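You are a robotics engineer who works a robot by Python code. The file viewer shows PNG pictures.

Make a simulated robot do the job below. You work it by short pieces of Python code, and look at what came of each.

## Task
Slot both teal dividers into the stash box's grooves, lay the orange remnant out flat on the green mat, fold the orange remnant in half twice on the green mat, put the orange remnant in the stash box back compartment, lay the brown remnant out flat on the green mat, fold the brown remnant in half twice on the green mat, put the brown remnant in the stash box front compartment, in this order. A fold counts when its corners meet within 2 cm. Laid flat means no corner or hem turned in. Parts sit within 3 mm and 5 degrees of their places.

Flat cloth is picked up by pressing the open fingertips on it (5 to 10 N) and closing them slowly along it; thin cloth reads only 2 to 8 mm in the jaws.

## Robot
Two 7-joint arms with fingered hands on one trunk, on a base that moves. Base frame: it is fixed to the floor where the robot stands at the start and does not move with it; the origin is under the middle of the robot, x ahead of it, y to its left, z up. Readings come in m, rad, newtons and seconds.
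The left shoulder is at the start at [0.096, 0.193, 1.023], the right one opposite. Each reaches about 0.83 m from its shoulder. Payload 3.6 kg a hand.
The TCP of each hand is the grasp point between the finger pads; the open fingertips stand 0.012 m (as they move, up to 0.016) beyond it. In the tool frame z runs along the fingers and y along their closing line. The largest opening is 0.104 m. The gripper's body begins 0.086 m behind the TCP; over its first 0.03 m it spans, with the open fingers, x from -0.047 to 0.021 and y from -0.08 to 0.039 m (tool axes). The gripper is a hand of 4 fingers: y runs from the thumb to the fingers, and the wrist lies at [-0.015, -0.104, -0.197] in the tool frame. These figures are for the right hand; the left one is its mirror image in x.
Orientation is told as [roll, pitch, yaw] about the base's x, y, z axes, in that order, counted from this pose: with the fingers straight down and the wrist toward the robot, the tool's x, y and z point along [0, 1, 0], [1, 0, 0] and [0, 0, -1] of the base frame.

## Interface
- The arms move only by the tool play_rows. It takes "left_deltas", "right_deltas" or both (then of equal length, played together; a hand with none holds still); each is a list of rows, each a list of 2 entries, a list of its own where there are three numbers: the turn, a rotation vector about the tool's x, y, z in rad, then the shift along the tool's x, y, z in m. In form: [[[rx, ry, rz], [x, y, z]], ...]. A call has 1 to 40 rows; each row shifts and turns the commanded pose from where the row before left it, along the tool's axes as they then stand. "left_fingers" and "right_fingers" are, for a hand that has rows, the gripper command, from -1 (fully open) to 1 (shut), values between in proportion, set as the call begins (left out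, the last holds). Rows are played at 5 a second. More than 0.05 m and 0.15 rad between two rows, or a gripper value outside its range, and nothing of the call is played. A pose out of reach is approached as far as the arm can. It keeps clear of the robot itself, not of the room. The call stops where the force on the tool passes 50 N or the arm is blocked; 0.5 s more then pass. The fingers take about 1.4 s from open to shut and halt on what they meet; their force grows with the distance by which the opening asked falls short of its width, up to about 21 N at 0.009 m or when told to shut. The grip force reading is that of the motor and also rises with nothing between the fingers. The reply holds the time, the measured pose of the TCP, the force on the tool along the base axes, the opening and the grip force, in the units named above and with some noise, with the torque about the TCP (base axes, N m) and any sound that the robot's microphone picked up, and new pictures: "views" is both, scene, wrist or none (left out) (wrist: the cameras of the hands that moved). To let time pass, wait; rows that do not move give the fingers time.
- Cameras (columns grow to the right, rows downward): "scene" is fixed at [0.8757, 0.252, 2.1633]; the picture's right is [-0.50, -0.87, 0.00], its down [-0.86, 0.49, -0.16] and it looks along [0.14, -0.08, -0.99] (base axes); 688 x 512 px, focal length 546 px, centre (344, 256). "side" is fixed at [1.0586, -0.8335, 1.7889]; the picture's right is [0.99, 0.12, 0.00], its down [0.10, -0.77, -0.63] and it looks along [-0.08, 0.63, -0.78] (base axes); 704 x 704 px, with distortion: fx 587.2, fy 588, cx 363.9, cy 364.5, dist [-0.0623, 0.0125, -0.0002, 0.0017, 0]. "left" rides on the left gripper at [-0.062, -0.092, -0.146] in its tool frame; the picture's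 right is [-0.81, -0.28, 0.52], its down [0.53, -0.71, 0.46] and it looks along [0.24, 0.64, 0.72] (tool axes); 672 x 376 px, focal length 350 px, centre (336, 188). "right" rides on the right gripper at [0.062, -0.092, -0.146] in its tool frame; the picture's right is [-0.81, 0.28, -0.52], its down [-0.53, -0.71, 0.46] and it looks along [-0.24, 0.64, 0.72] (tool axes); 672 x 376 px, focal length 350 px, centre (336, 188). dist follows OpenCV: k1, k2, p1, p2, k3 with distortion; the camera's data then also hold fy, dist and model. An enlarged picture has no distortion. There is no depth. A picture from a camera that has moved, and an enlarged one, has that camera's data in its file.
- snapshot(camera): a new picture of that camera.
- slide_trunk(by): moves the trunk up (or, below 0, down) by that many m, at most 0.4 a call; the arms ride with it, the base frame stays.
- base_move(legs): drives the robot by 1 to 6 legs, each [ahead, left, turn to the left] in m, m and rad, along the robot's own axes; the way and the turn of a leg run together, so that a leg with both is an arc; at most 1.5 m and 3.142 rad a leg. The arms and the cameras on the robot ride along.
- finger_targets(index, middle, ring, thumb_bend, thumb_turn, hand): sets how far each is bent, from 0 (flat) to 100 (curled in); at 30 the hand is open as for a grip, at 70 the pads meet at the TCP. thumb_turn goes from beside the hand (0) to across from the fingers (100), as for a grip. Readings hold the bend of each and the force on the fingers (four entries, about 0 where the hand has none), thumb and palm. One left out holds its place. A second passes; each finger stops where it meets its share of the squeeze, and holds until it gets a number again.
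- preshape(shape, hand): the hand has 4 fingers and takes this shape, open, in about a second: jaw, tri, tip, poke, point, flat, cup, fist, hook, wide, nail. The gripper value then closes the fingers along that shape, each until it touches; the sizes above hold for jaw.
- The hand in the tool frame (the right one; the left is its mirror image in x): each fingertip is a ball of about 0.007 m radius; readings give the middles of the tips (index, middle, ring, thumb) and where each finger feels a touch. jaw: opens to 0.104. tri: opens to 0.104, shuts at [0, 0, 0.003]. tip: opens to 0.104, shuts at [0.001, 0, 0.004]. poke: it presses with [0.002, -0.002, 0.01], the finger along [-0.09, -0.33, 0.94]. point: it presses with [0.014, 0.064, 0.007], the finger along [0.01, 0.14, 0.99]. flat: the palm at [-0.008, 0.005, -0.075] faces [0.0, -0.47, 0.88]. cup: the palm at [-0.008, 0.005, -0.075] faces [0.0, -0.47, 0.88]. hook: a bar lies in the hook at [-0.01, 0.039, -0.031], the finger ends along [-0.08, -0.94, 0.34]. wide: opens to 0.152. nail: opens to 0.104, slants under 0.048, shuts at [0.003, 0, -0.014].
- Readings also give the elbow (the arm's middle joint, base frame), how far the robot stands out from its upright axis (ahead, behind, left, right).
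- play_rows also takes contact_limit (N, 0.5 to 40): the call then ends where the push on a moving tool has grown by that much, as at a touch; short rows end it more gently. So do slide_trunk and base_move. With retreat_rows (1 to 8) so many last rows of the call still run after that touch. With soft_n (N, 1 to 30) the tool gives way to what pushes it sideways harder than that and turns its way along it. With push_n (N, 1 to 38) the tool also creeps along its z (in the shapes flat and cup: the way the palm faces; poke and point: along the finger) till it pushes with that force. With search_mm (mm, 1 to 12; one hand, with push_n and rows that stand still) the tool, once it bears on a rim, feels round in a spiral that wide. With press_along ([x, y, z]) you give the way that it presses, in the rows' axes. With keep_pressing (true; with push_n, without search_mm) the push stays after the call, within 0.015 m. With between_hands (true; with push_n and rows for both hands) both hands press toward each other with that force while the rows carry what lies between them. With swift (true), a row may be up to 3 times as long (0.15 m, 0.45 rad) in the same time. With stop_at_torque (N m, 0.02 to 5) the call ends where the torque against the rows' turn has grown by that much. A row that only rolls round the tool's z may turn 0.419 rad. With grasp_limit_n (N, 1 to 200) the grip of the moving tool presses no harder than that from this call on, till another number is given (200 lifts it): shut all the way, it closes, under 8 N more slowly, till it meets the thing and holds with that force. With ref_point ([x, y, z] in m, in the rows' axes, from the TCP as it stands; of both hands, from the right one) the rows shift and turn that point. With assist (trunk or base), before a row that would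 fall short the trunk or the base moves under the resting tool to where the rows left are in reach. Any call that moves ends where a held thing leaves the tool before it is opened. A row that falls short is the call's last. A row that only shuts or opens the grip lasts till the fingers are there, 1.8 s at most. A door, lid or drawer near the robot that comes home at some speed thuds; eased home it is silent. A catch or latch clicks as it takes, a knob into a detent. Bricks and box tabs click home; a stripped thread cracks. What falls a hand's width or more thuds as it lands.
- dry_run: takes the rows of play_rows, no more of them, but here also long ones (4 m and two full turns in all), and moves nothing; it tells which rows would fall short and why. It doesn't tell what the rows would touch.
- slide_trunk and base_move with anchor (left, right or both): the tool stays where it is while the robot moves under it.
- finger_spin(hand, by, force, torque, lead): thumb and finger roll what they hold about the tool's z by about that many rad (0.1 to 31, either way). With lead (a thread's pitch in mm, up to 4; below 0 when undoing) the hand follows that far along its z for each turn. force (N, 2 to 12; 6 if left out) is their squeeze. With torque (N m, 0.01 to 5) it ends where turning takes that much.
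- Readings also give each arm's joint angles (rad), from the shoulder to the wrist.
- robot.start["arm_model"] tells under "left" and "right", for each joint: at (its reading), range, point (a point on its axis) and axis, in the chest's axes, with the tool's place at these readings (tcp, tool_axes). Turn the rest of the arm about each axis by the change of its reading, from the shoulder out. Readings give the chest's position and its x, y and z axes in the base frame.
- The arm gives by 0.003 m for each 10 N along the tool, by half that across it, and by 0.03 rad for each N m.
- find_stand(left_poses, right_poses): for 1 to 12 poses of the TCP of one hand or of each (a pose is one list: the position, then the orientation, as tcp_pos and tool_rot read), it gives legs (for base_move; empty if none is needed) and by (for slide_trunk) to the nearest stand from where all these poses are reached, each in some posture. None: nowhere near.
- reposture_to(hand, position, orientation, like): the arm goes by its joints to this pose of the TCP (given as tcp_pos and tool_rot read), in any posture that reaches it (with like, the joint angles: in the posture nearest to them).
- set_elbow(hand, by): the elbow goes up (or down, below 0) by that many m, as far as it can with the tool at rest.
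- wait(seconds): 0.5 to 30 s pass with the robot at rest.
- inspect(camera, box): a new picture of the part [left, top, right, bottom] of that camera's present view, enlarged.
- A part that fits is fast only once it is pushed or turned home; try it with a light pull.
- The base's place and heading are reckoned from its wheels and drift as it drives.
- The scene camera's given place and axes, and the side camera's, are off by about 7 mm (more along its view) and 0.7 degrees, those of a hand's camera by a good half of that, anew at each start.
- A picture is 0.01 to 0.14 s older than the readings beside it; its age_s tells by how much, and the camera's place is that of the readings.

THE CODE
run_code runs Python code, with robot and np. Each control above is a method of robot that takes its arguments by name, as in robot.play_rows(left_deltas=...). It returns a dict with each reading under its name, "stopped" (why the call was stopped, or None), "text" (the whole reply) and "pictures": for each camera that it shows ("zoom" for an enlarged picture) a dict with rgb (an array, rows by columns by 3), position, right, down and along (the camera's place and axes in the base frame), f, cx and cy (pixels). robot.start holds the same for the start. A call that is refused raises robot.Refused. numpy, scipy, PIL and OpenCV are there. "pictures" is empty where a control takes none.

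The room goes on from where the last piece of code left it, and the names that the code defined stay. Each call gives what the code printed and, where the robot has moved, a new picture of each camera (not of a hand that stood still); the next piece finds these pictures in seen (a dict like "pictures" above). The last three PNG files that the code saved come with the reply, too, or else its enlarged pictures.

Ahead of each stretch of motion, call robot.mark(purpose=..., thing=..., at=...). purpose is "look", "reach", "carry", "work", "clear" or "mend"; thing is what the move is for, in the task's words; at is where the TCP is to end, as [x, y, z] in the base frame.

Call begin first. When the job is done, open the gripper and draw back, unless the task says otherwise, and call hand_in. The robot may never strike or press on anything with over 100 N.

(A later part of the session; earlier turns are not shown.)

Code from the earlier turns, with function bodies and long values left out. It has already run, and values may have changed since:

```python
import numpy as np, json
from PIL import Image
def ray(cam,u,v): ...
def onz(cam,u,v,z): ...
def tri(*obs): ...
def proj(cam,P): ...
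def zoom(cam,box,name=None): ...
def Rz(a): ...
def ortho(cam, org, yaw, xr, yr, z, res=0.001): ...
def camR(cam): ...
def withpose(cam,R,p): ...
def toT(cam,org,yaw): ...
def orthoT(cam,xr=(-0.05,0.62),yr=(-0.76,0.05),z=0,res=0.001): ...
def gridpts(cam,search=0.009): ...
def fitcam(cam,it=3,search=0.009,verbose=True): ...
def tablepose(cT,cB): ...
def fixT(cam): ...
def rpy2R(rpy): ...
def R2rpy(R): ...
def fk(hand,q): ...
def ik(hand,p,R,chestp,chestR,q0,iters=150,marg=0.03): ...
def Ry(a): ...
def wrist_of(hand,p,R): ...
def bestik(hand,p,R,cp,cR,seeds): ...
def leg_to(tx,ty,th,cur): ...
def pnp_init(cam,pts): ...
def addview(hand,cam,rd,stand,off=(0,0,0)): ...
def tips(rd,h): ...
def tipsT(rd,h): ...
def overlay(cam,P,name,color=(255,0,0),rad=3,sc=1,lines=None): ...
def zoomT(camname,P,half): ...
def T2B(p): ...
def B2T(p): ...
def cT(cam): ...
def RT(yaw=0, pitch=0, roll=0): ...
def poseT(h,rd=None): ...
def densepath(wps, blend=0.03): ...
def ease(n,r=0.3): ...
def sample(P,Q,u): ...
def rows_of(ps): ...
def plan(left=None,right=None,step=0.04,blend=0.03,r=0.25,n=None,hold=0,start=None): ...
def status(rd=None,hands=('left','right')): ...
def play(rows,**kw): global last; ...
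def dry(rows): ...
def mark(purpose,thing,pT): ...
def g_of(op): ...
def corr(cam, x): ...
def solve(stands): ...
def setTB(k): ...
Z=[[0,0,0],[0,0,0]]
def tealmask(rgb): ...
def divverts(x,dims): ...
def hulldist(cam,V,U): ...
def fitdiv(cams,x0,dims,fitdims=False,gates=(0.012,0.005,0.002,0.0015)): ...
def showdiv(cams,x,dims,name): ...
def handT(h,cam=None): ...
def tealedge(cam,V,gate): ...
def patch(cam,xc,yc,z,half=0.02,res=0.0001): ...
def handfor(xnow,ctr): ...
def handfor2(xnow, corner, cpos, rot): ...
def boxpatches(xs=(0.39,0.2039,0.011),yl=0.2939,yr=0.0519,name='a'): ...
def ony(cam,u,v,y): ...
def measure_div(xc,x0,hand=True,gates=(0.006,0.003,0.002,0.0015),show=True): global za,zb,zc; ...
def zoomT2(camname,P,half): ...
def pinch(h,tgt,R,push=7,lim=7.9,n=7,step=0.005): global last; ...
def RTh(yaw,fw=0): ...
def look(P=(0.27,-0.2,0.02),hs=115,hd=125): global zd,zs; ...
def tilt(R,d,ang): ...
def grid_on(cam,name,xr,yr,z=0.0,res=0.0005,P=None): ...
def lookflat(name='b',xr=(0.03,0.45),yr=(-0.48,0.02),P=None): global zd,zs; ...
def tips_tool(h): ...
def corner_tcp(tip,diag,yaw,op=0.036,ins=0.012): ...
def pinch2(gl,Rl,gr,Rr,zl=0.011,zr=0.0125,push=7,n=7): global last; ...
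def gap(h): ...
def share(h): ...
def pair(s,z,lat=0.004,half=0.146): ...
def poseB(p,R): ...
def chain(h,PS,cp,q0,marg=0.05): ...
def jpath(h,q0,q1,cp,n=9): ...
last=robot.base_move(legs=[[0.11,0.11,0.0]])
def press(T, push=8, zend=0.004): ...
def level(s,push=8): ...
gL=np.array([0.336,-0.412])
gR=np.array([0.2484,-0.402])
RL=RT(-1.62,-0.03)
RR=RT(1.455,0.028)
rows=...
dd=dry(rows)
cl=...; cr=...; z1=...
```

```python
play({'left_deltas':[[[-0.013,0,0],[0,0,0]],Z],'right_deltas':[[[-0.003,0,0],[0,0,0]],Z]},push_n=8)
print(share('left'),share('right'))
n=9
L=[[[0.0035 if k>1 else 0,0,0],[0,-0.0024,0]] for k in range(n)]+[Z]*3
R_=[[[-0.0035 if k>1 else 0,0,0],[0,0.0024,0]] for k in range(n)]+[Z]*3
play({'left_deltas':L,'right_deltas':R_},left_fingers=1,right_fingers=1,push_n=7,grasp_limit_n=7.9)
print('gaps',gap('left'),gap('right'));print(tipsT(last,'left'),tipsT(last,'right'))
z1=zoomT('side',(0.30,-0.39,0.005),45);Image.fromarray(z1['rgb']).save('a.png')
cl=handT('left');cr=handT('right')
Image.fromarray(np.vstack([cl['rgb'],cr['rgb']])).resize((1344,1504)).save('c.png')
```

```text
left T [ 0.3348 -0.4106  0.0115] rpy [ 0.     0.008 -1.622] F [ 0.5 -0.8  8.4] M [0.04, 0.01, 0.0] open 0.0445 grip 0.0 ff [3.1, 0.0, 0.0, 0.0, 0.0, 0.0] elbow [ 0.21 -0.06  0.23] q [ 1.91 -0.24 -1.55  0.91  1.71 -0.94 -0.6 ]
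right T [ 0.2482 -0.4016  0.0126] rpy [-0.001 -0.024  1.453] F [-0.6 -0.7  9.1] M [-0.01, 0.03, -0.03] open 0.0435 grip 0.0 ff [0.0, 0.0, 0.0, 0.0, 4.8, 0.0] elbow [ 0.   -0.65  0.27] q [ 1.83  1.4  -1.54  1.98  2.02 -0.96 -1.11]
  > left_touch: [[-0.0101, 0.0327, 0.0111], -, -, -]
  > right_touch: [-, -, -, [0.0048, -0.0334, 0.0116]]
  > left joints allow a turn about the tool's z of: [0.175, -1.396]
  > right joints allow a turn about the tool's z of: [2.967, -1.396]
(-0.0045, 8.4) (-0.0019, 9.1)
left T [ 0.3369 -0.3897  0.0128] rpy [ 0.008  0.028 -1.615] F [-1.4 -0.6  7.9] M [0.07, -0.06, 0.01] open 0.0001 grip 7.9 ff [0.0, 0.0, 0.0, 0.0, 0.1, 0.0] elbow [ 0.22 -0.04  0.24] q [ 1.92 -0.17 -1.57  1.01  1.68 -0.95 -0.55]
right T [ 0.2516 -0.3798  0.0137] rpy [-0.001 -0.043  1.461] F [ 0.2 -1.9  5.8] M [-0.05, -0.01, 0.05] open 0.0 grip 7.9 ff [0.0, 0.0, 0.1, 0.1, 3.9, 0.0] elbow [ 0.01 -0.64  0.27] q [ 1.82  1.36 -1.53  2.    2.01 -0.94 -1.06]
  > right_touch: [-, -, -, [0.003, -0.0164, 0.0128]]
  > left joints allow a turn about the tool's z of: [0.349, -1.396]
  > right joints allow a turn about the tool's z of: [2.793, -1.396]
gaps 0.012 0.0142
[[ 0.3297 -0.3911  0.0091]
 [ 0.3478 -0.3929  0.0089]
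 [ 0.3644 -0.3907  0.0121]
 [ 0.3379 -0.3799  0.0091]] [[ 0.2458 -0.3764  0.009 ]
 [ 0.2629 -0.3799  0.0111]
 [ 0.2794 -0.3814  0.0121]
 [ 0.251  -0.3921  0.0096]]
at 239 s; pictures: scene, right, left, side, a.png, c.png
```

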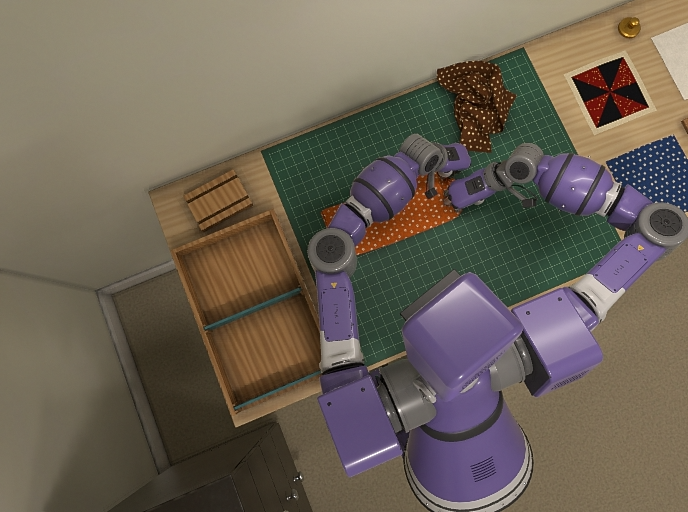

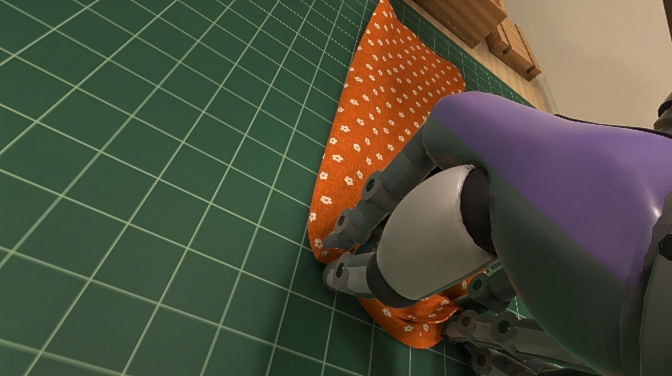

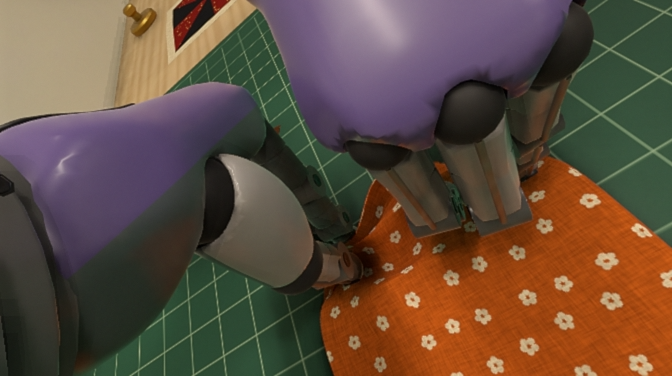

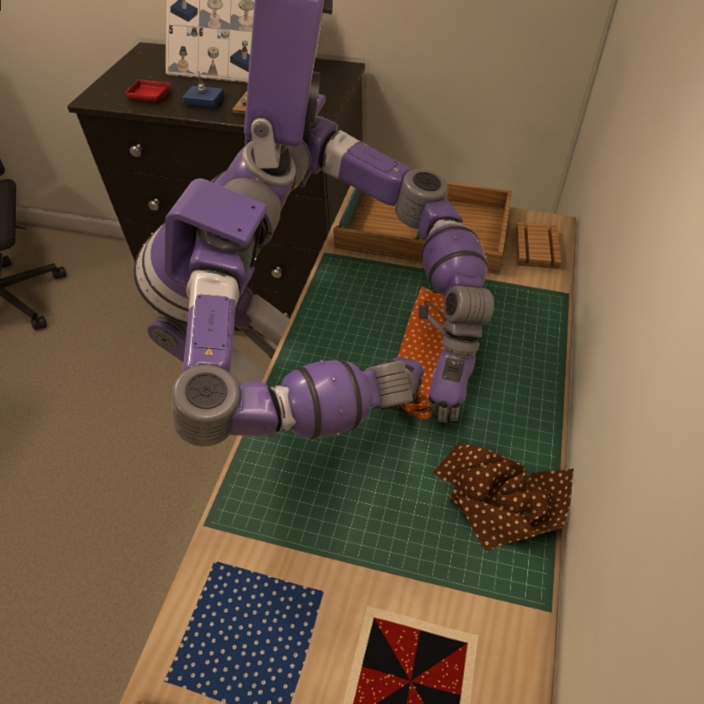

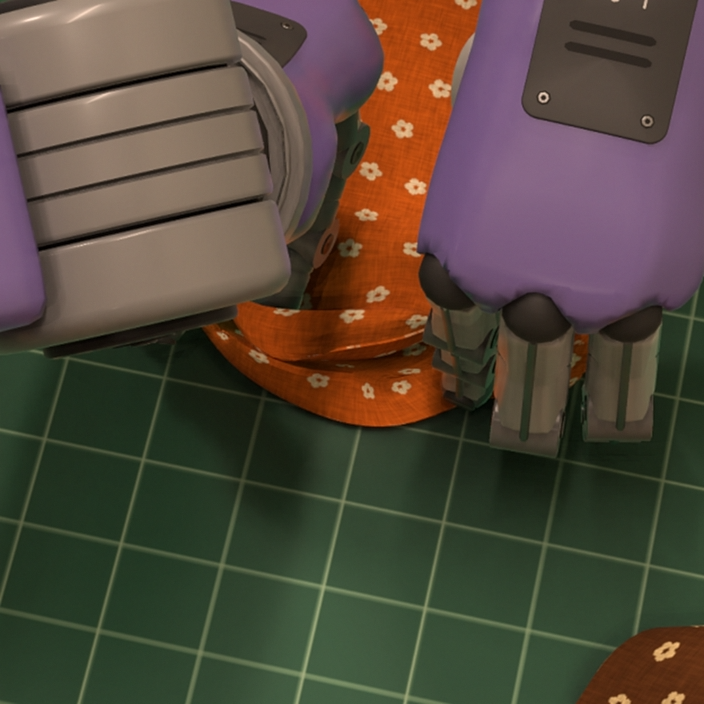

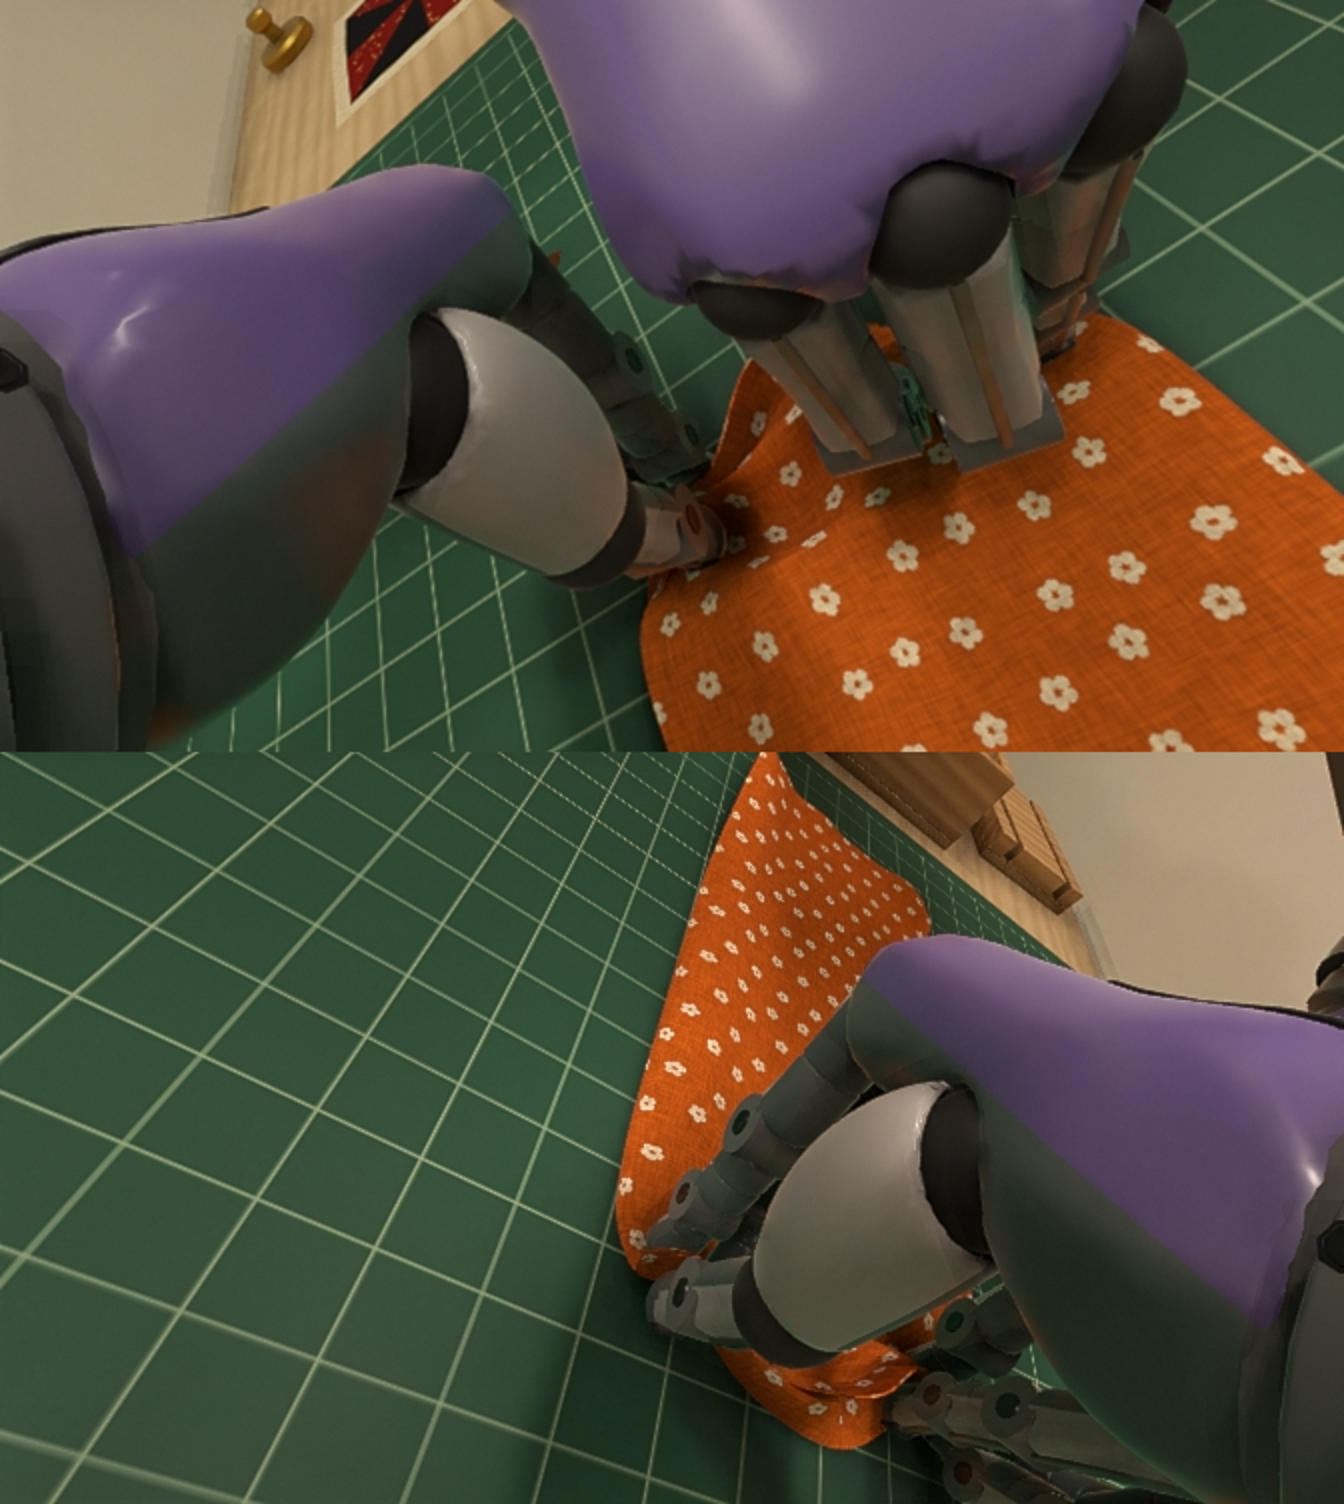

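```python
RL=RT(-1.6);RR=RT(1.47)
mark('work','orange remnant',(0.251,-0.36,0.055))
rows=plan(left=[((0.338,-0.385,0.028),RL),((0.341,-0.364,0.056),RL)],right=[((0.2515,-0.376,0.028),RR),((0.251,-0.359,0.056),RR)],step=0.012,blend=0.012)
play(rows,grasp_limit_n=12)
print('gaps',gap('left'),gap('right'))
z1=zoomT('side',(0.30,-0.37,0.025),45);Image.fromarray(z1['rgb']).save('a.png')
cl=handT('left');cr=handT('right')
Image.fromarray(np.vstack([cl['rgb'],cr['rgb']])).resize((1344,1504)).save('c.png')
```

```text
left T [ 0.3421 -0.3631  0.0523] rpy [-0.003  0.006 -1.606] F [-2.2 -1.1  0. ] M [0.01, 0.03, 0.0] open 0.0001 grip 12.2 ff [0.0, 0.0, 0.1, 0.1, 0.0, 0.0] elbow [ 0.23 -0.    0.26] q [ 1.98 -0.05 -1.51  1.16  1.7  -1.   -0.49]
right T [ 0.2509 -0.3593  0.0525] rpy [ 0.003 -0.007  1.46 ] F [ 2.5  0.6 -0.1] M [0.0, -0.02, 0.01] open 0.0 grip 12.3 ff [0.1, 0.0, 0.0, 0.0, 0.0, 0.0] elbow [ 0.03 -0.64  0.28] q [ 1.9   1.33 -1.48  2.07  1.95 -1.02 -0.87]
  > left joints allow a turn about the tool's z of: [0.524, -1.396]
  > right joints allow a turn about the tool's z of: [1.222, -1.396]
gaps 0.0111 0.0129
at 241 s; pictures: scene, right, left, side, a.png, c.png
```

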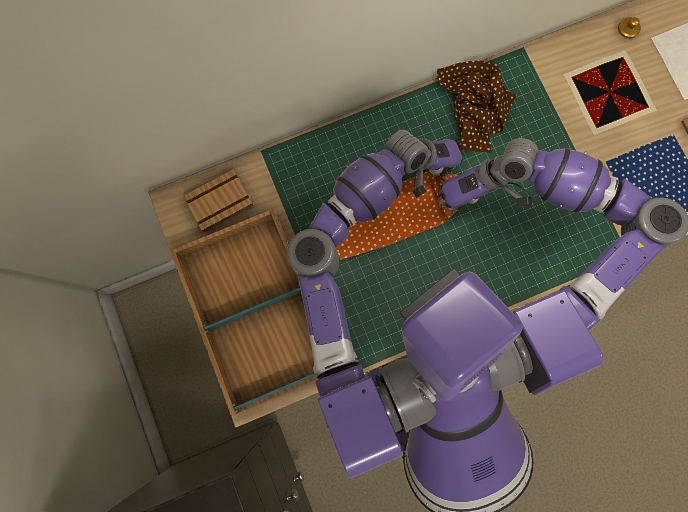

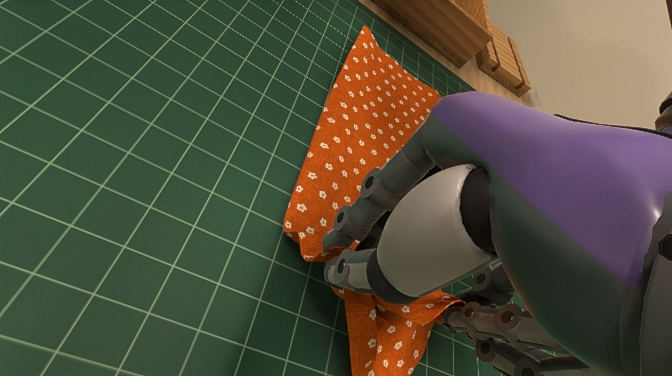

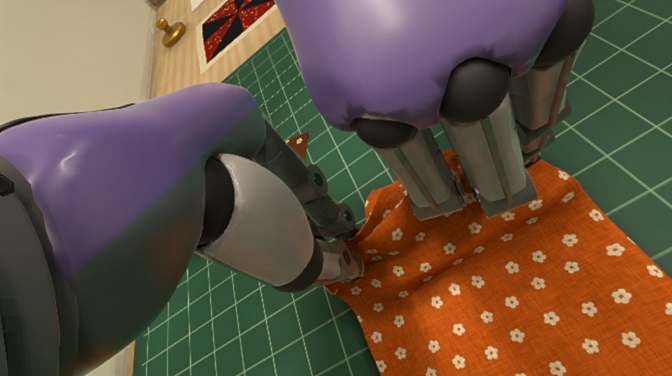

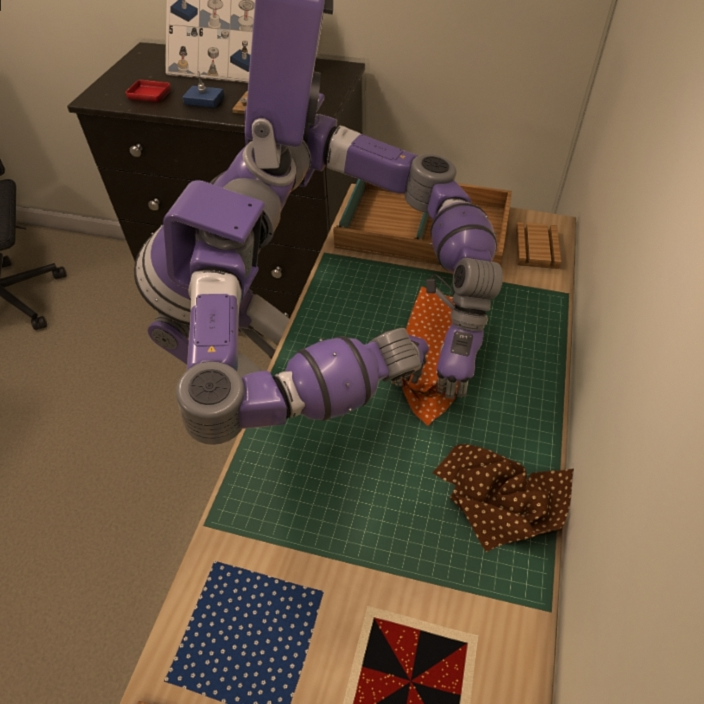

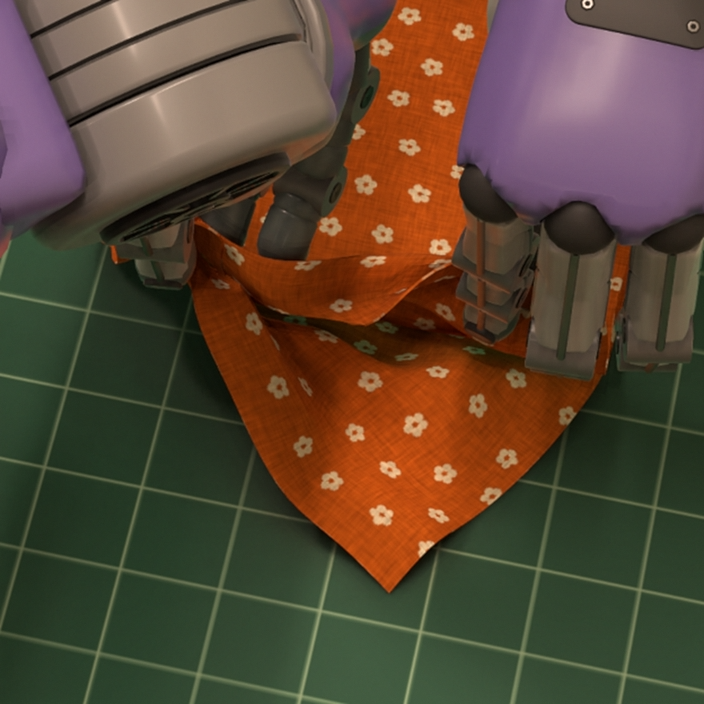

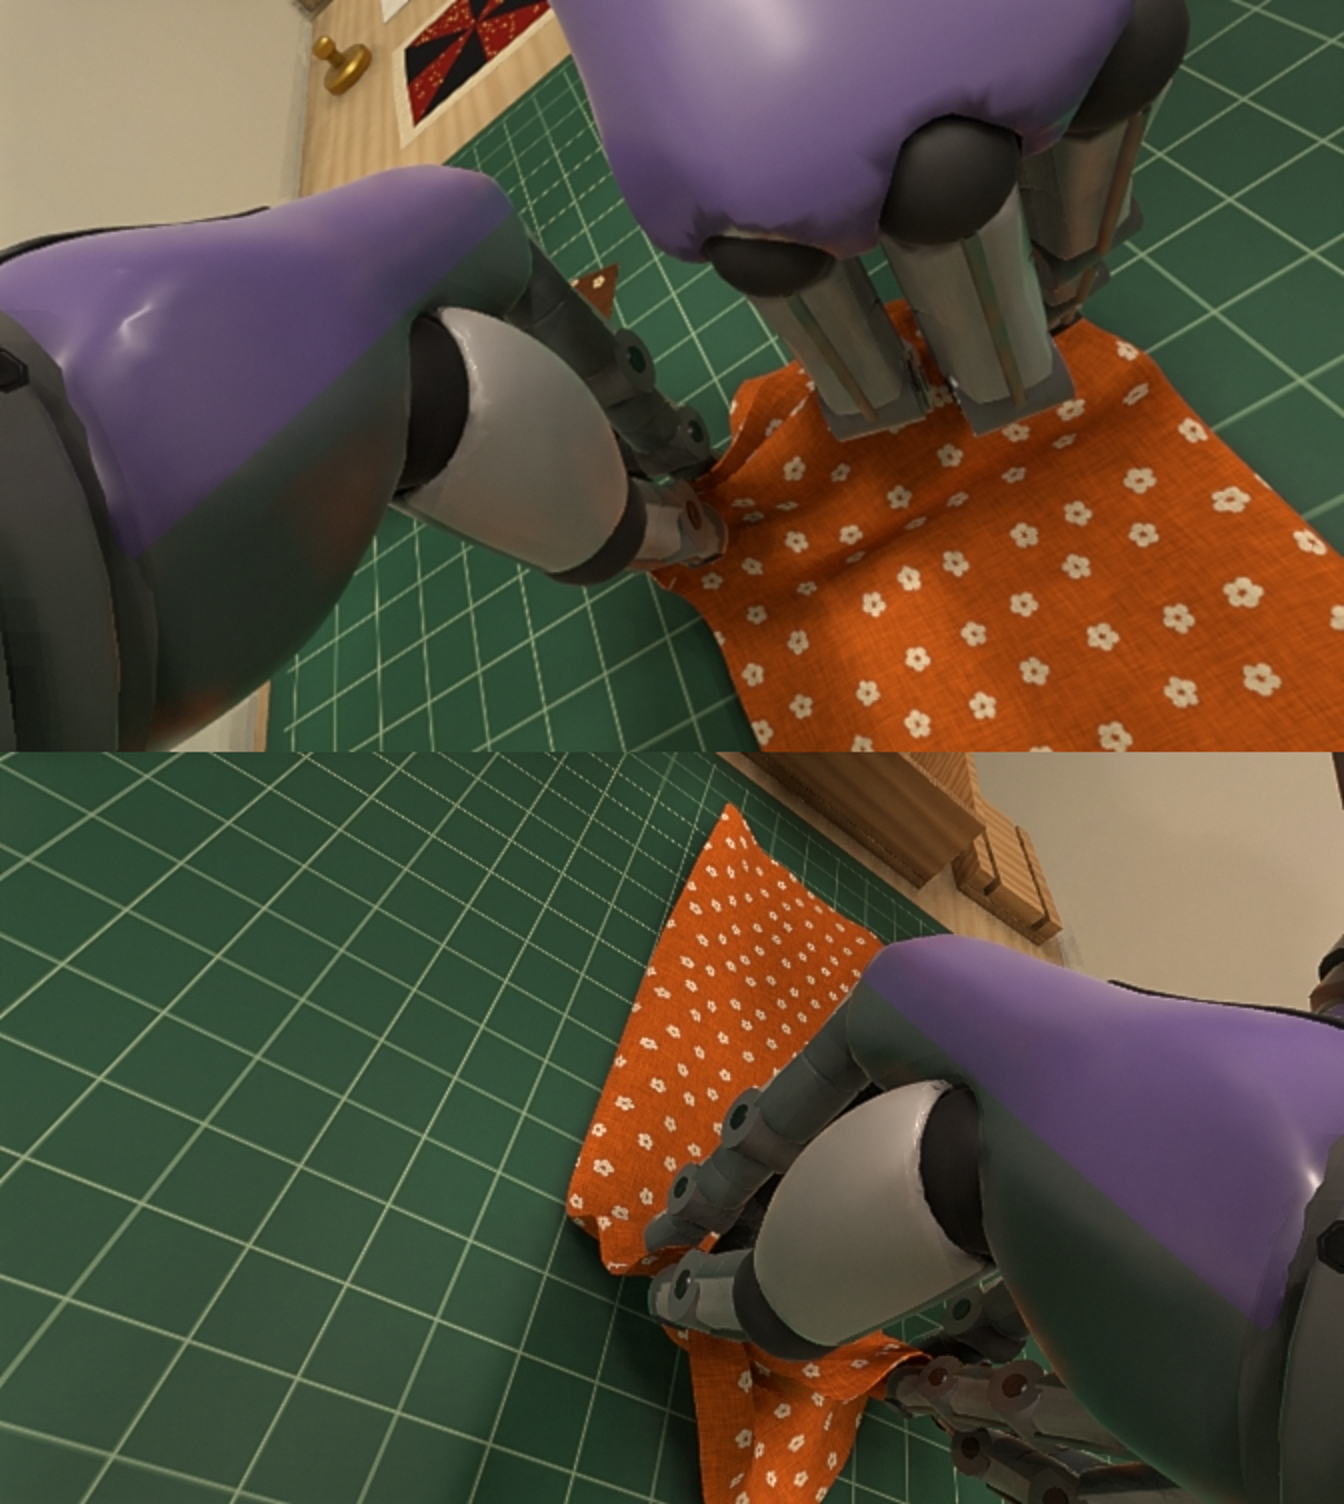

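```python
mark('work','orange remnant',(0.256,-0.245,0.145))
rows=plan(left=[((0.340,-0.31,0.115),RT(-1.58,0.05)),((0.342,-0.247,0.148),RT(-1.58,0.15))],right=[((0.255,-0.306,0.115),RT(1.48,-0.05)),((0.257,-0.244,0.148),RT(1.48,-0.15))],step=0.022,blend=0.03)
dd=dry(rows)
if 'every row' in dd['text']:
    play(rows)
    print('gaps',gap('left'),gap('right'))
    lookflat('b',(0.15,0.45),(-0.5,0.0))
    cl=handT('left');cr=handT('right')
    Image.fromarray(np.vstack([cl['rgb'],cr['rgb']])).resize((1344,1504)).save('c.png')
```

```text
9 rows: every row is in reach
left fingertips at the last pose, as now bent (base frame): [[1.129, -0.04, 0.965], [1.149, -0.041, 0.964], [1.166, -0.042, 0.968], [1.14, -0.03, 0.963]]
right fingertips at the last pose, as now bent (base frame): [[1.047, -0.019, 0.963], [1.065, -0.023, 0.963], [1.081, -0.028, 0.967], [1.052, -0.033, 0.966]]
left T [ 0.3411 -0.2459  0.147 ] rpy [ 0.002 -0.153 -1.577] F [ 0.3  0.7 -0.2] M [0.02, 0.02, -0.01] open 0.0001 grip 11.8 ff [0.0, 0.0, 0.0, 0.0, 0.0, 0.0] elbow [0.22 0.14 0.28] q [ 2.04  0.4  -1.36  1.59  1.83 -1.02 -0.47]
right T [ 0.2568 -0.2439  0.1466] rpy [0.003 0.156 1.482] F [ 0.7 -0.4  0. ] M [0.02, 0.0, 0.02] open 0.0 grip 12.1 ff [0.0, 0.0, 0.0, 0.0, 0.0, 0.0] elbow [ 0.14 -0.57  0.32] q [ 2.21  0.92 -1.46  2.11  1.85 -1.23 -0.29]
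  > left joints allow a turn about the tool's z of: [1.571, -1.396]
  > right joints allow a turn about the tool's z of: [2.793, -1.396]
gaps 0.0111 0.0134
at 244 s; pictures: scene, right, left, side, b.png, a.png, c.png
```

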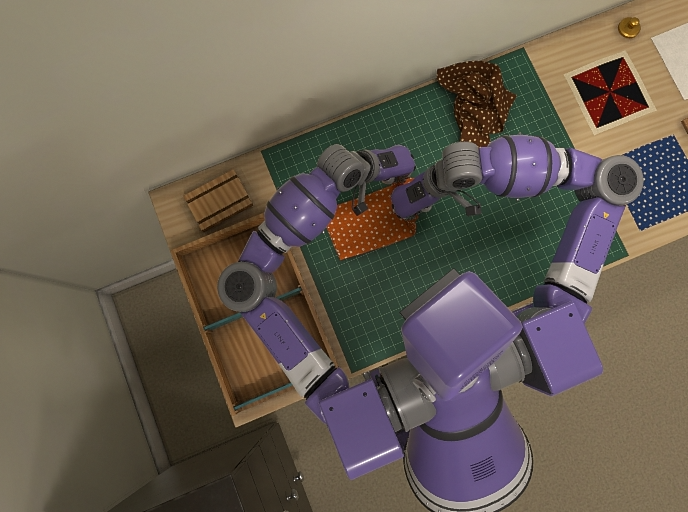

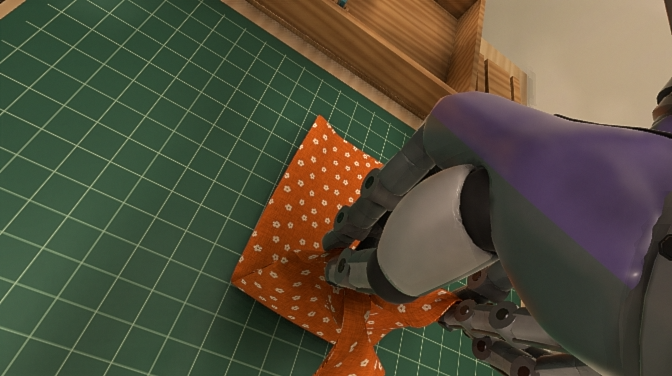

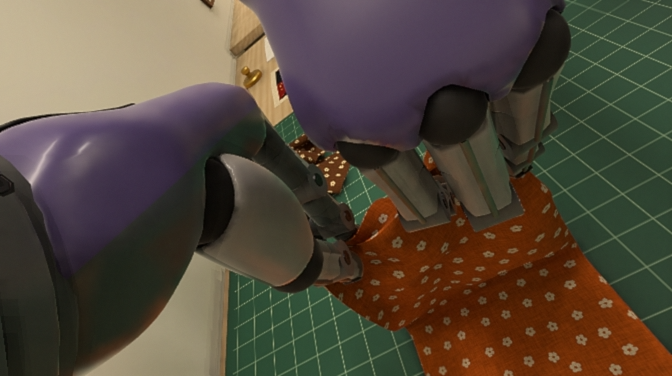

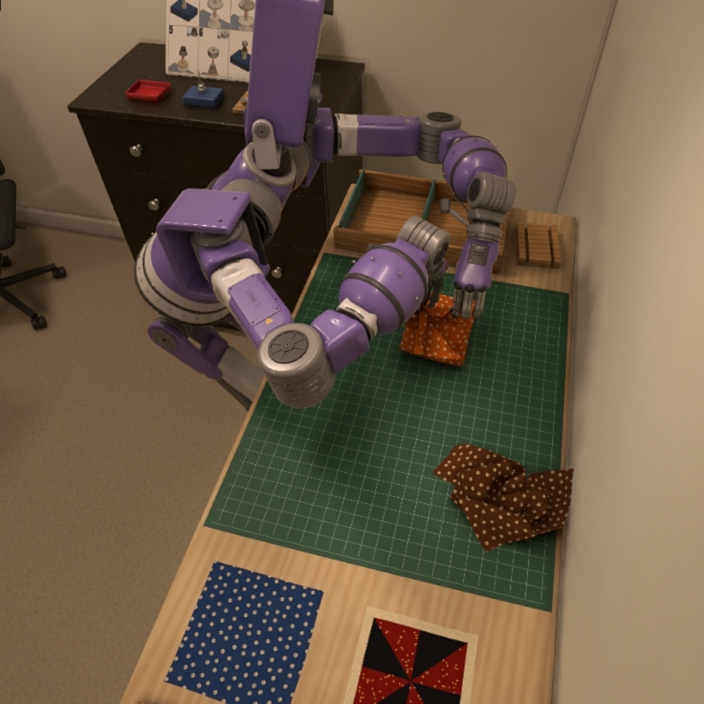

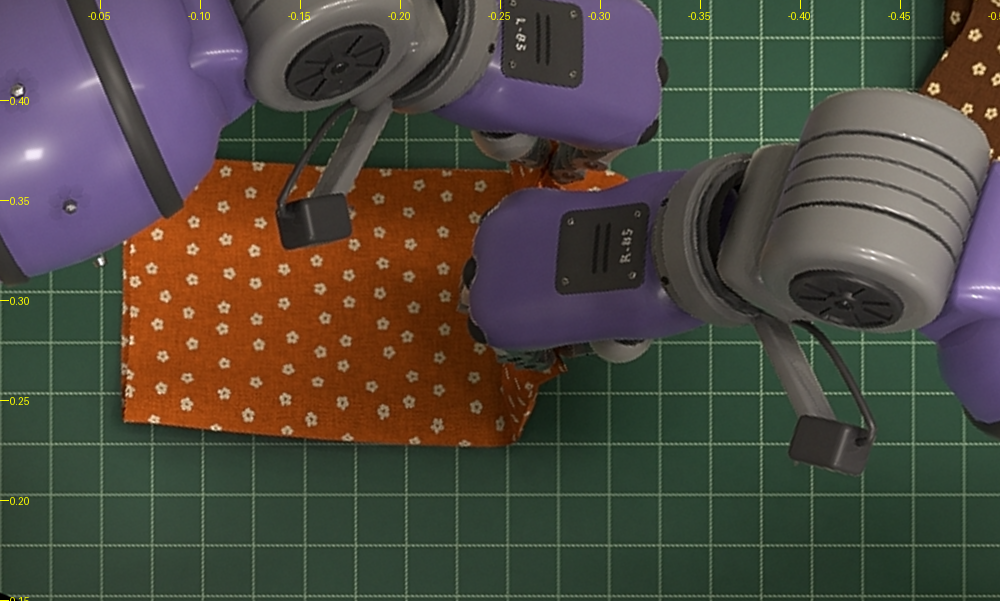

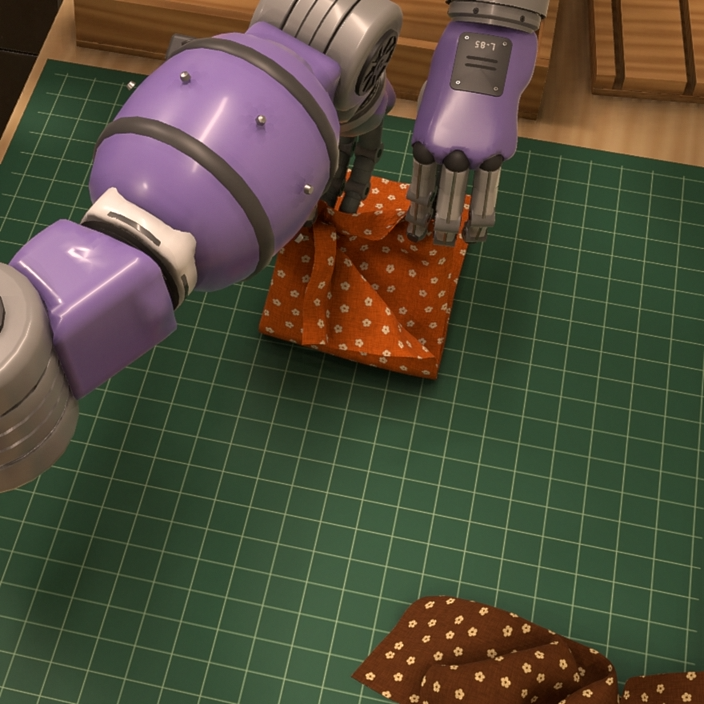

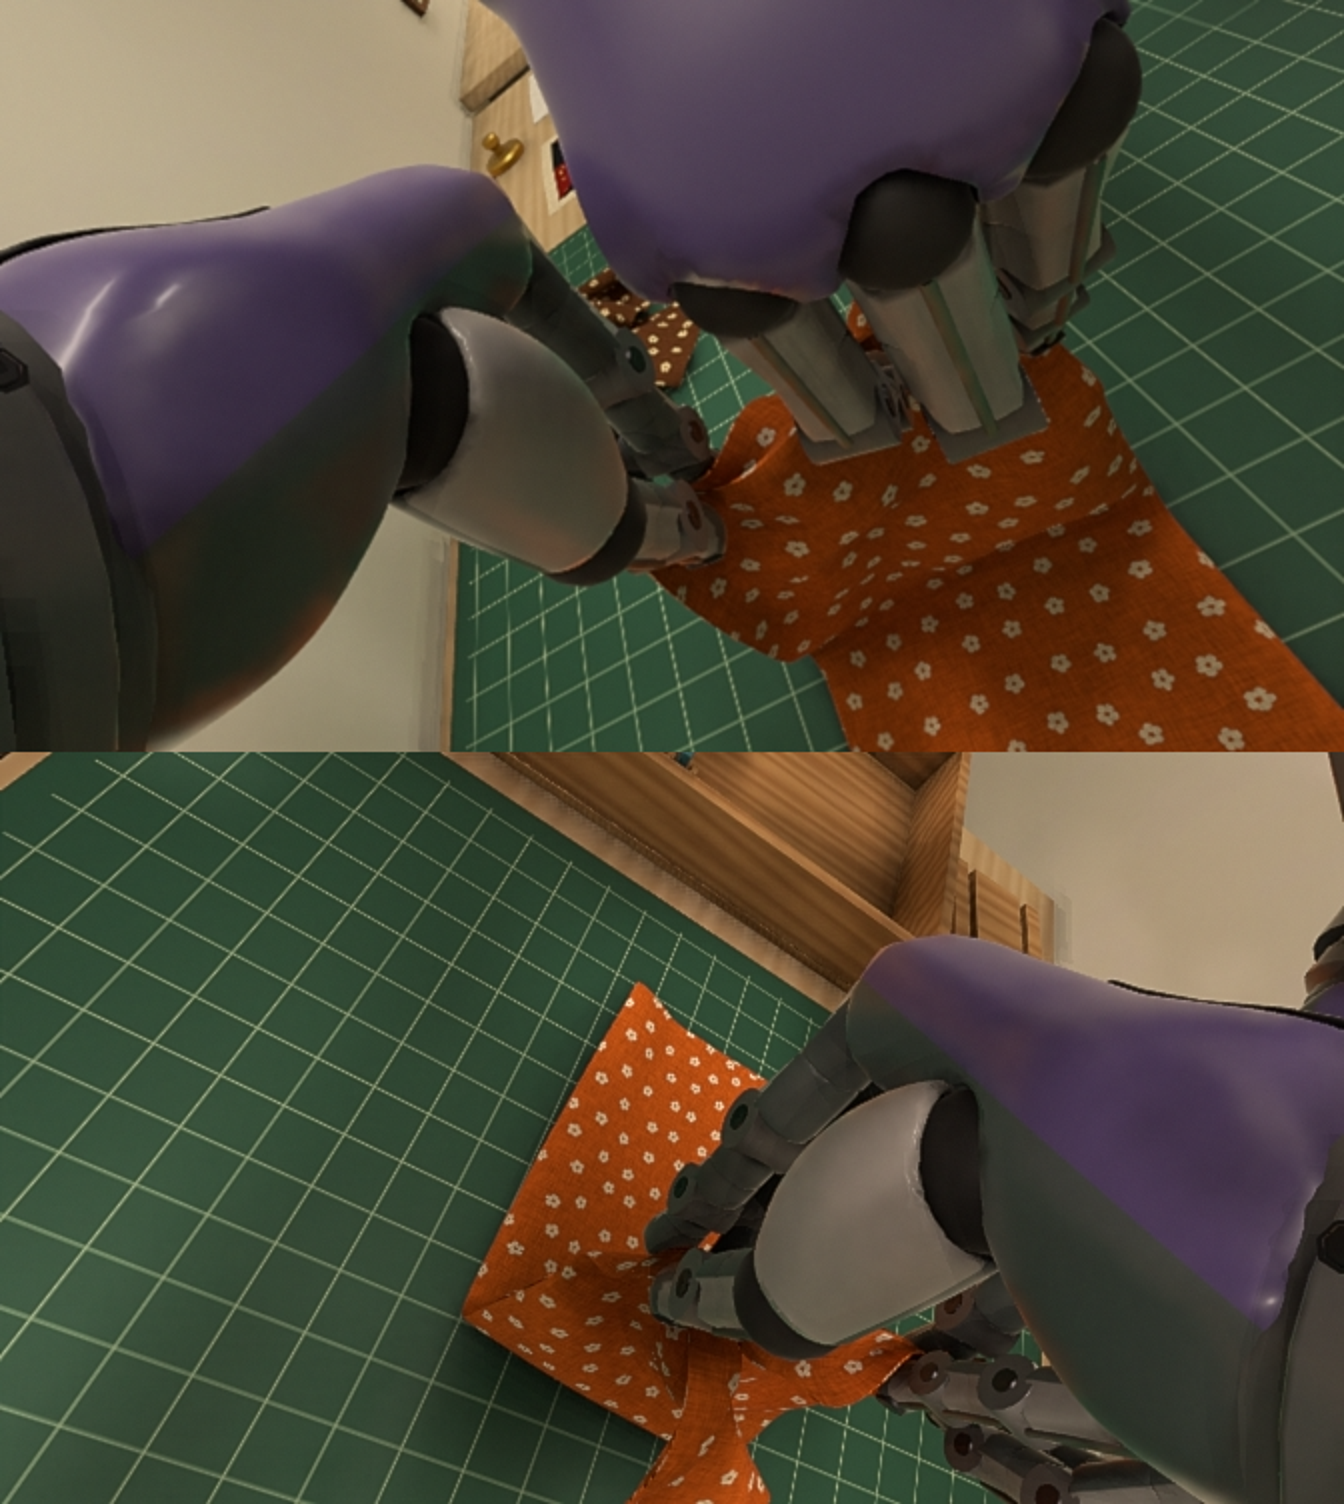

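```python
z1=zoomT('side',(0.30,-0.27,0.07),45);Image.fromarray(z1['rgb']).save('a.png')
z3=zoomT('scene',(0.30,-0.27,0.07),45);Image.fromarray(z3['rgb']).save('b.png')
```

```text
at 244 s; pictures: a.png, b.png
```

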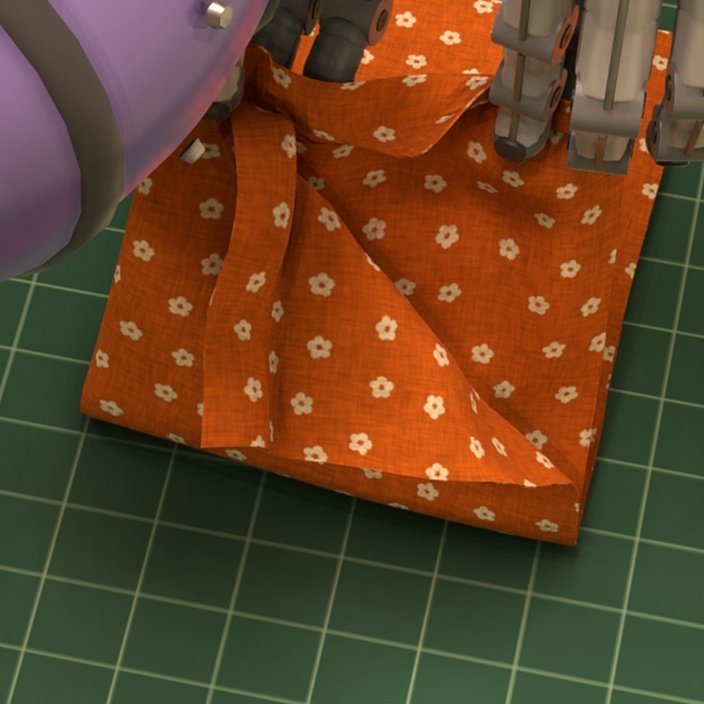

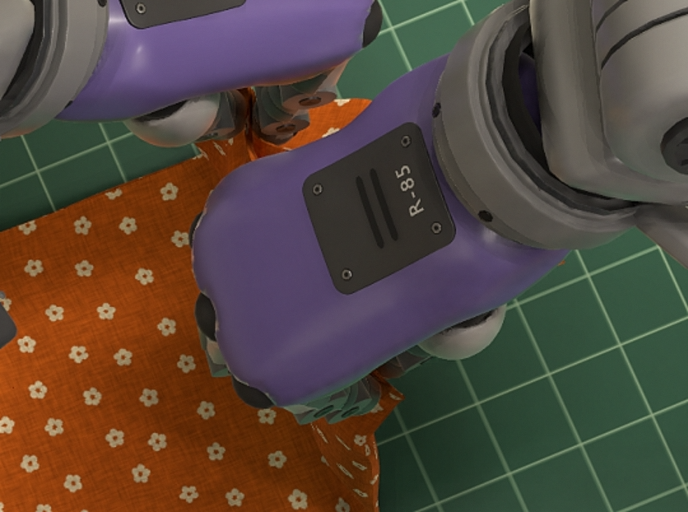

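```python
mark('work','orange remnant',(0.257,-0.098,0.034))
rows=plan(left=[((0.343,-0.165,0.118),RT(-1.59,0.3)),((0.3445,-0.10,0.036),RT(-1.6,0.45))],right=[((0.257,-0.162,0.118),RT(1.47,-0.38)),((0.2575,-0.097,0.036),RT(1.46,-0.58))],step=0.024,blend=0.04)
dd=dry(rows)
if 'every row' in dd['text']:
    play(rows)
    print('gaps',gap('left'),gap('right'))
    lookflat('b',(0.15,0.45),(-0.4,0.02))
    z1=zoomT('side',(0.30,-0.17,0.03),55);Image.fromarray(z1['rgb']).save('a.png')
    cl=handT('left');cr=handT('right')
    Image.fromarray(np.vstack([cl['rgb'],cr['rgb']])).resize((1344,1504)).save('c.png')
```

```text
10 rows: every row is in reach
left fingertips at the last pose, as now bent (base frame): [[1.151, 0.103, 0.855], [1.171, 0.102, 0.854], [1.188, 0.102, 0.857], [1.161, 0.113, 0.85]]
right fingertips at the last pose, as now bent (base frame): [[1.066, 0.124, 0.853], [1.084, 0.12, 0.853], [1.1, 0.115, 0.857], [1.072, 0.112, 0.861]]
left T [ 0.3446 -0.1016  0.0358] rpy [-0.004 -0.448 -1.595] F [-0.3 -0.6  0.5] M [-0.01, 0.02, 0.04] open 0.0001 grip 12.5 ff [0.1, 0.1, 0.1, 0.0, 0.0, 0.0] elbow [0.13 0.25 0.18] q [ 1.55  0.79 -1.14  1.58  2.16 -0.98 -1.21]
right T [ 0.2553 -0.0965  0.0368] rpy [-0.008  0.577  1.463] F [0.7 0.3 0.3] M [0.02, -0.01, 0.03] open 0.0 grip 12.0 ff [0.1, 0.1, 0.0, 0.0, 0.0, 0.0] elbow [ 0.24 -0.36  0.3 ] q [ 2.15  0.15 -1.73  1.7   1.57 -1.35  0.08]
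  > left joints allow a turn about the tool's z of: [2.269, -0.524]
  > right joints allow a turn about the tool's z of: [1.92, -1.047]
gaps 0.0111 0.0134
at 247 s; pictures: scene, right, left, side, b.png, a.png, c.png
```

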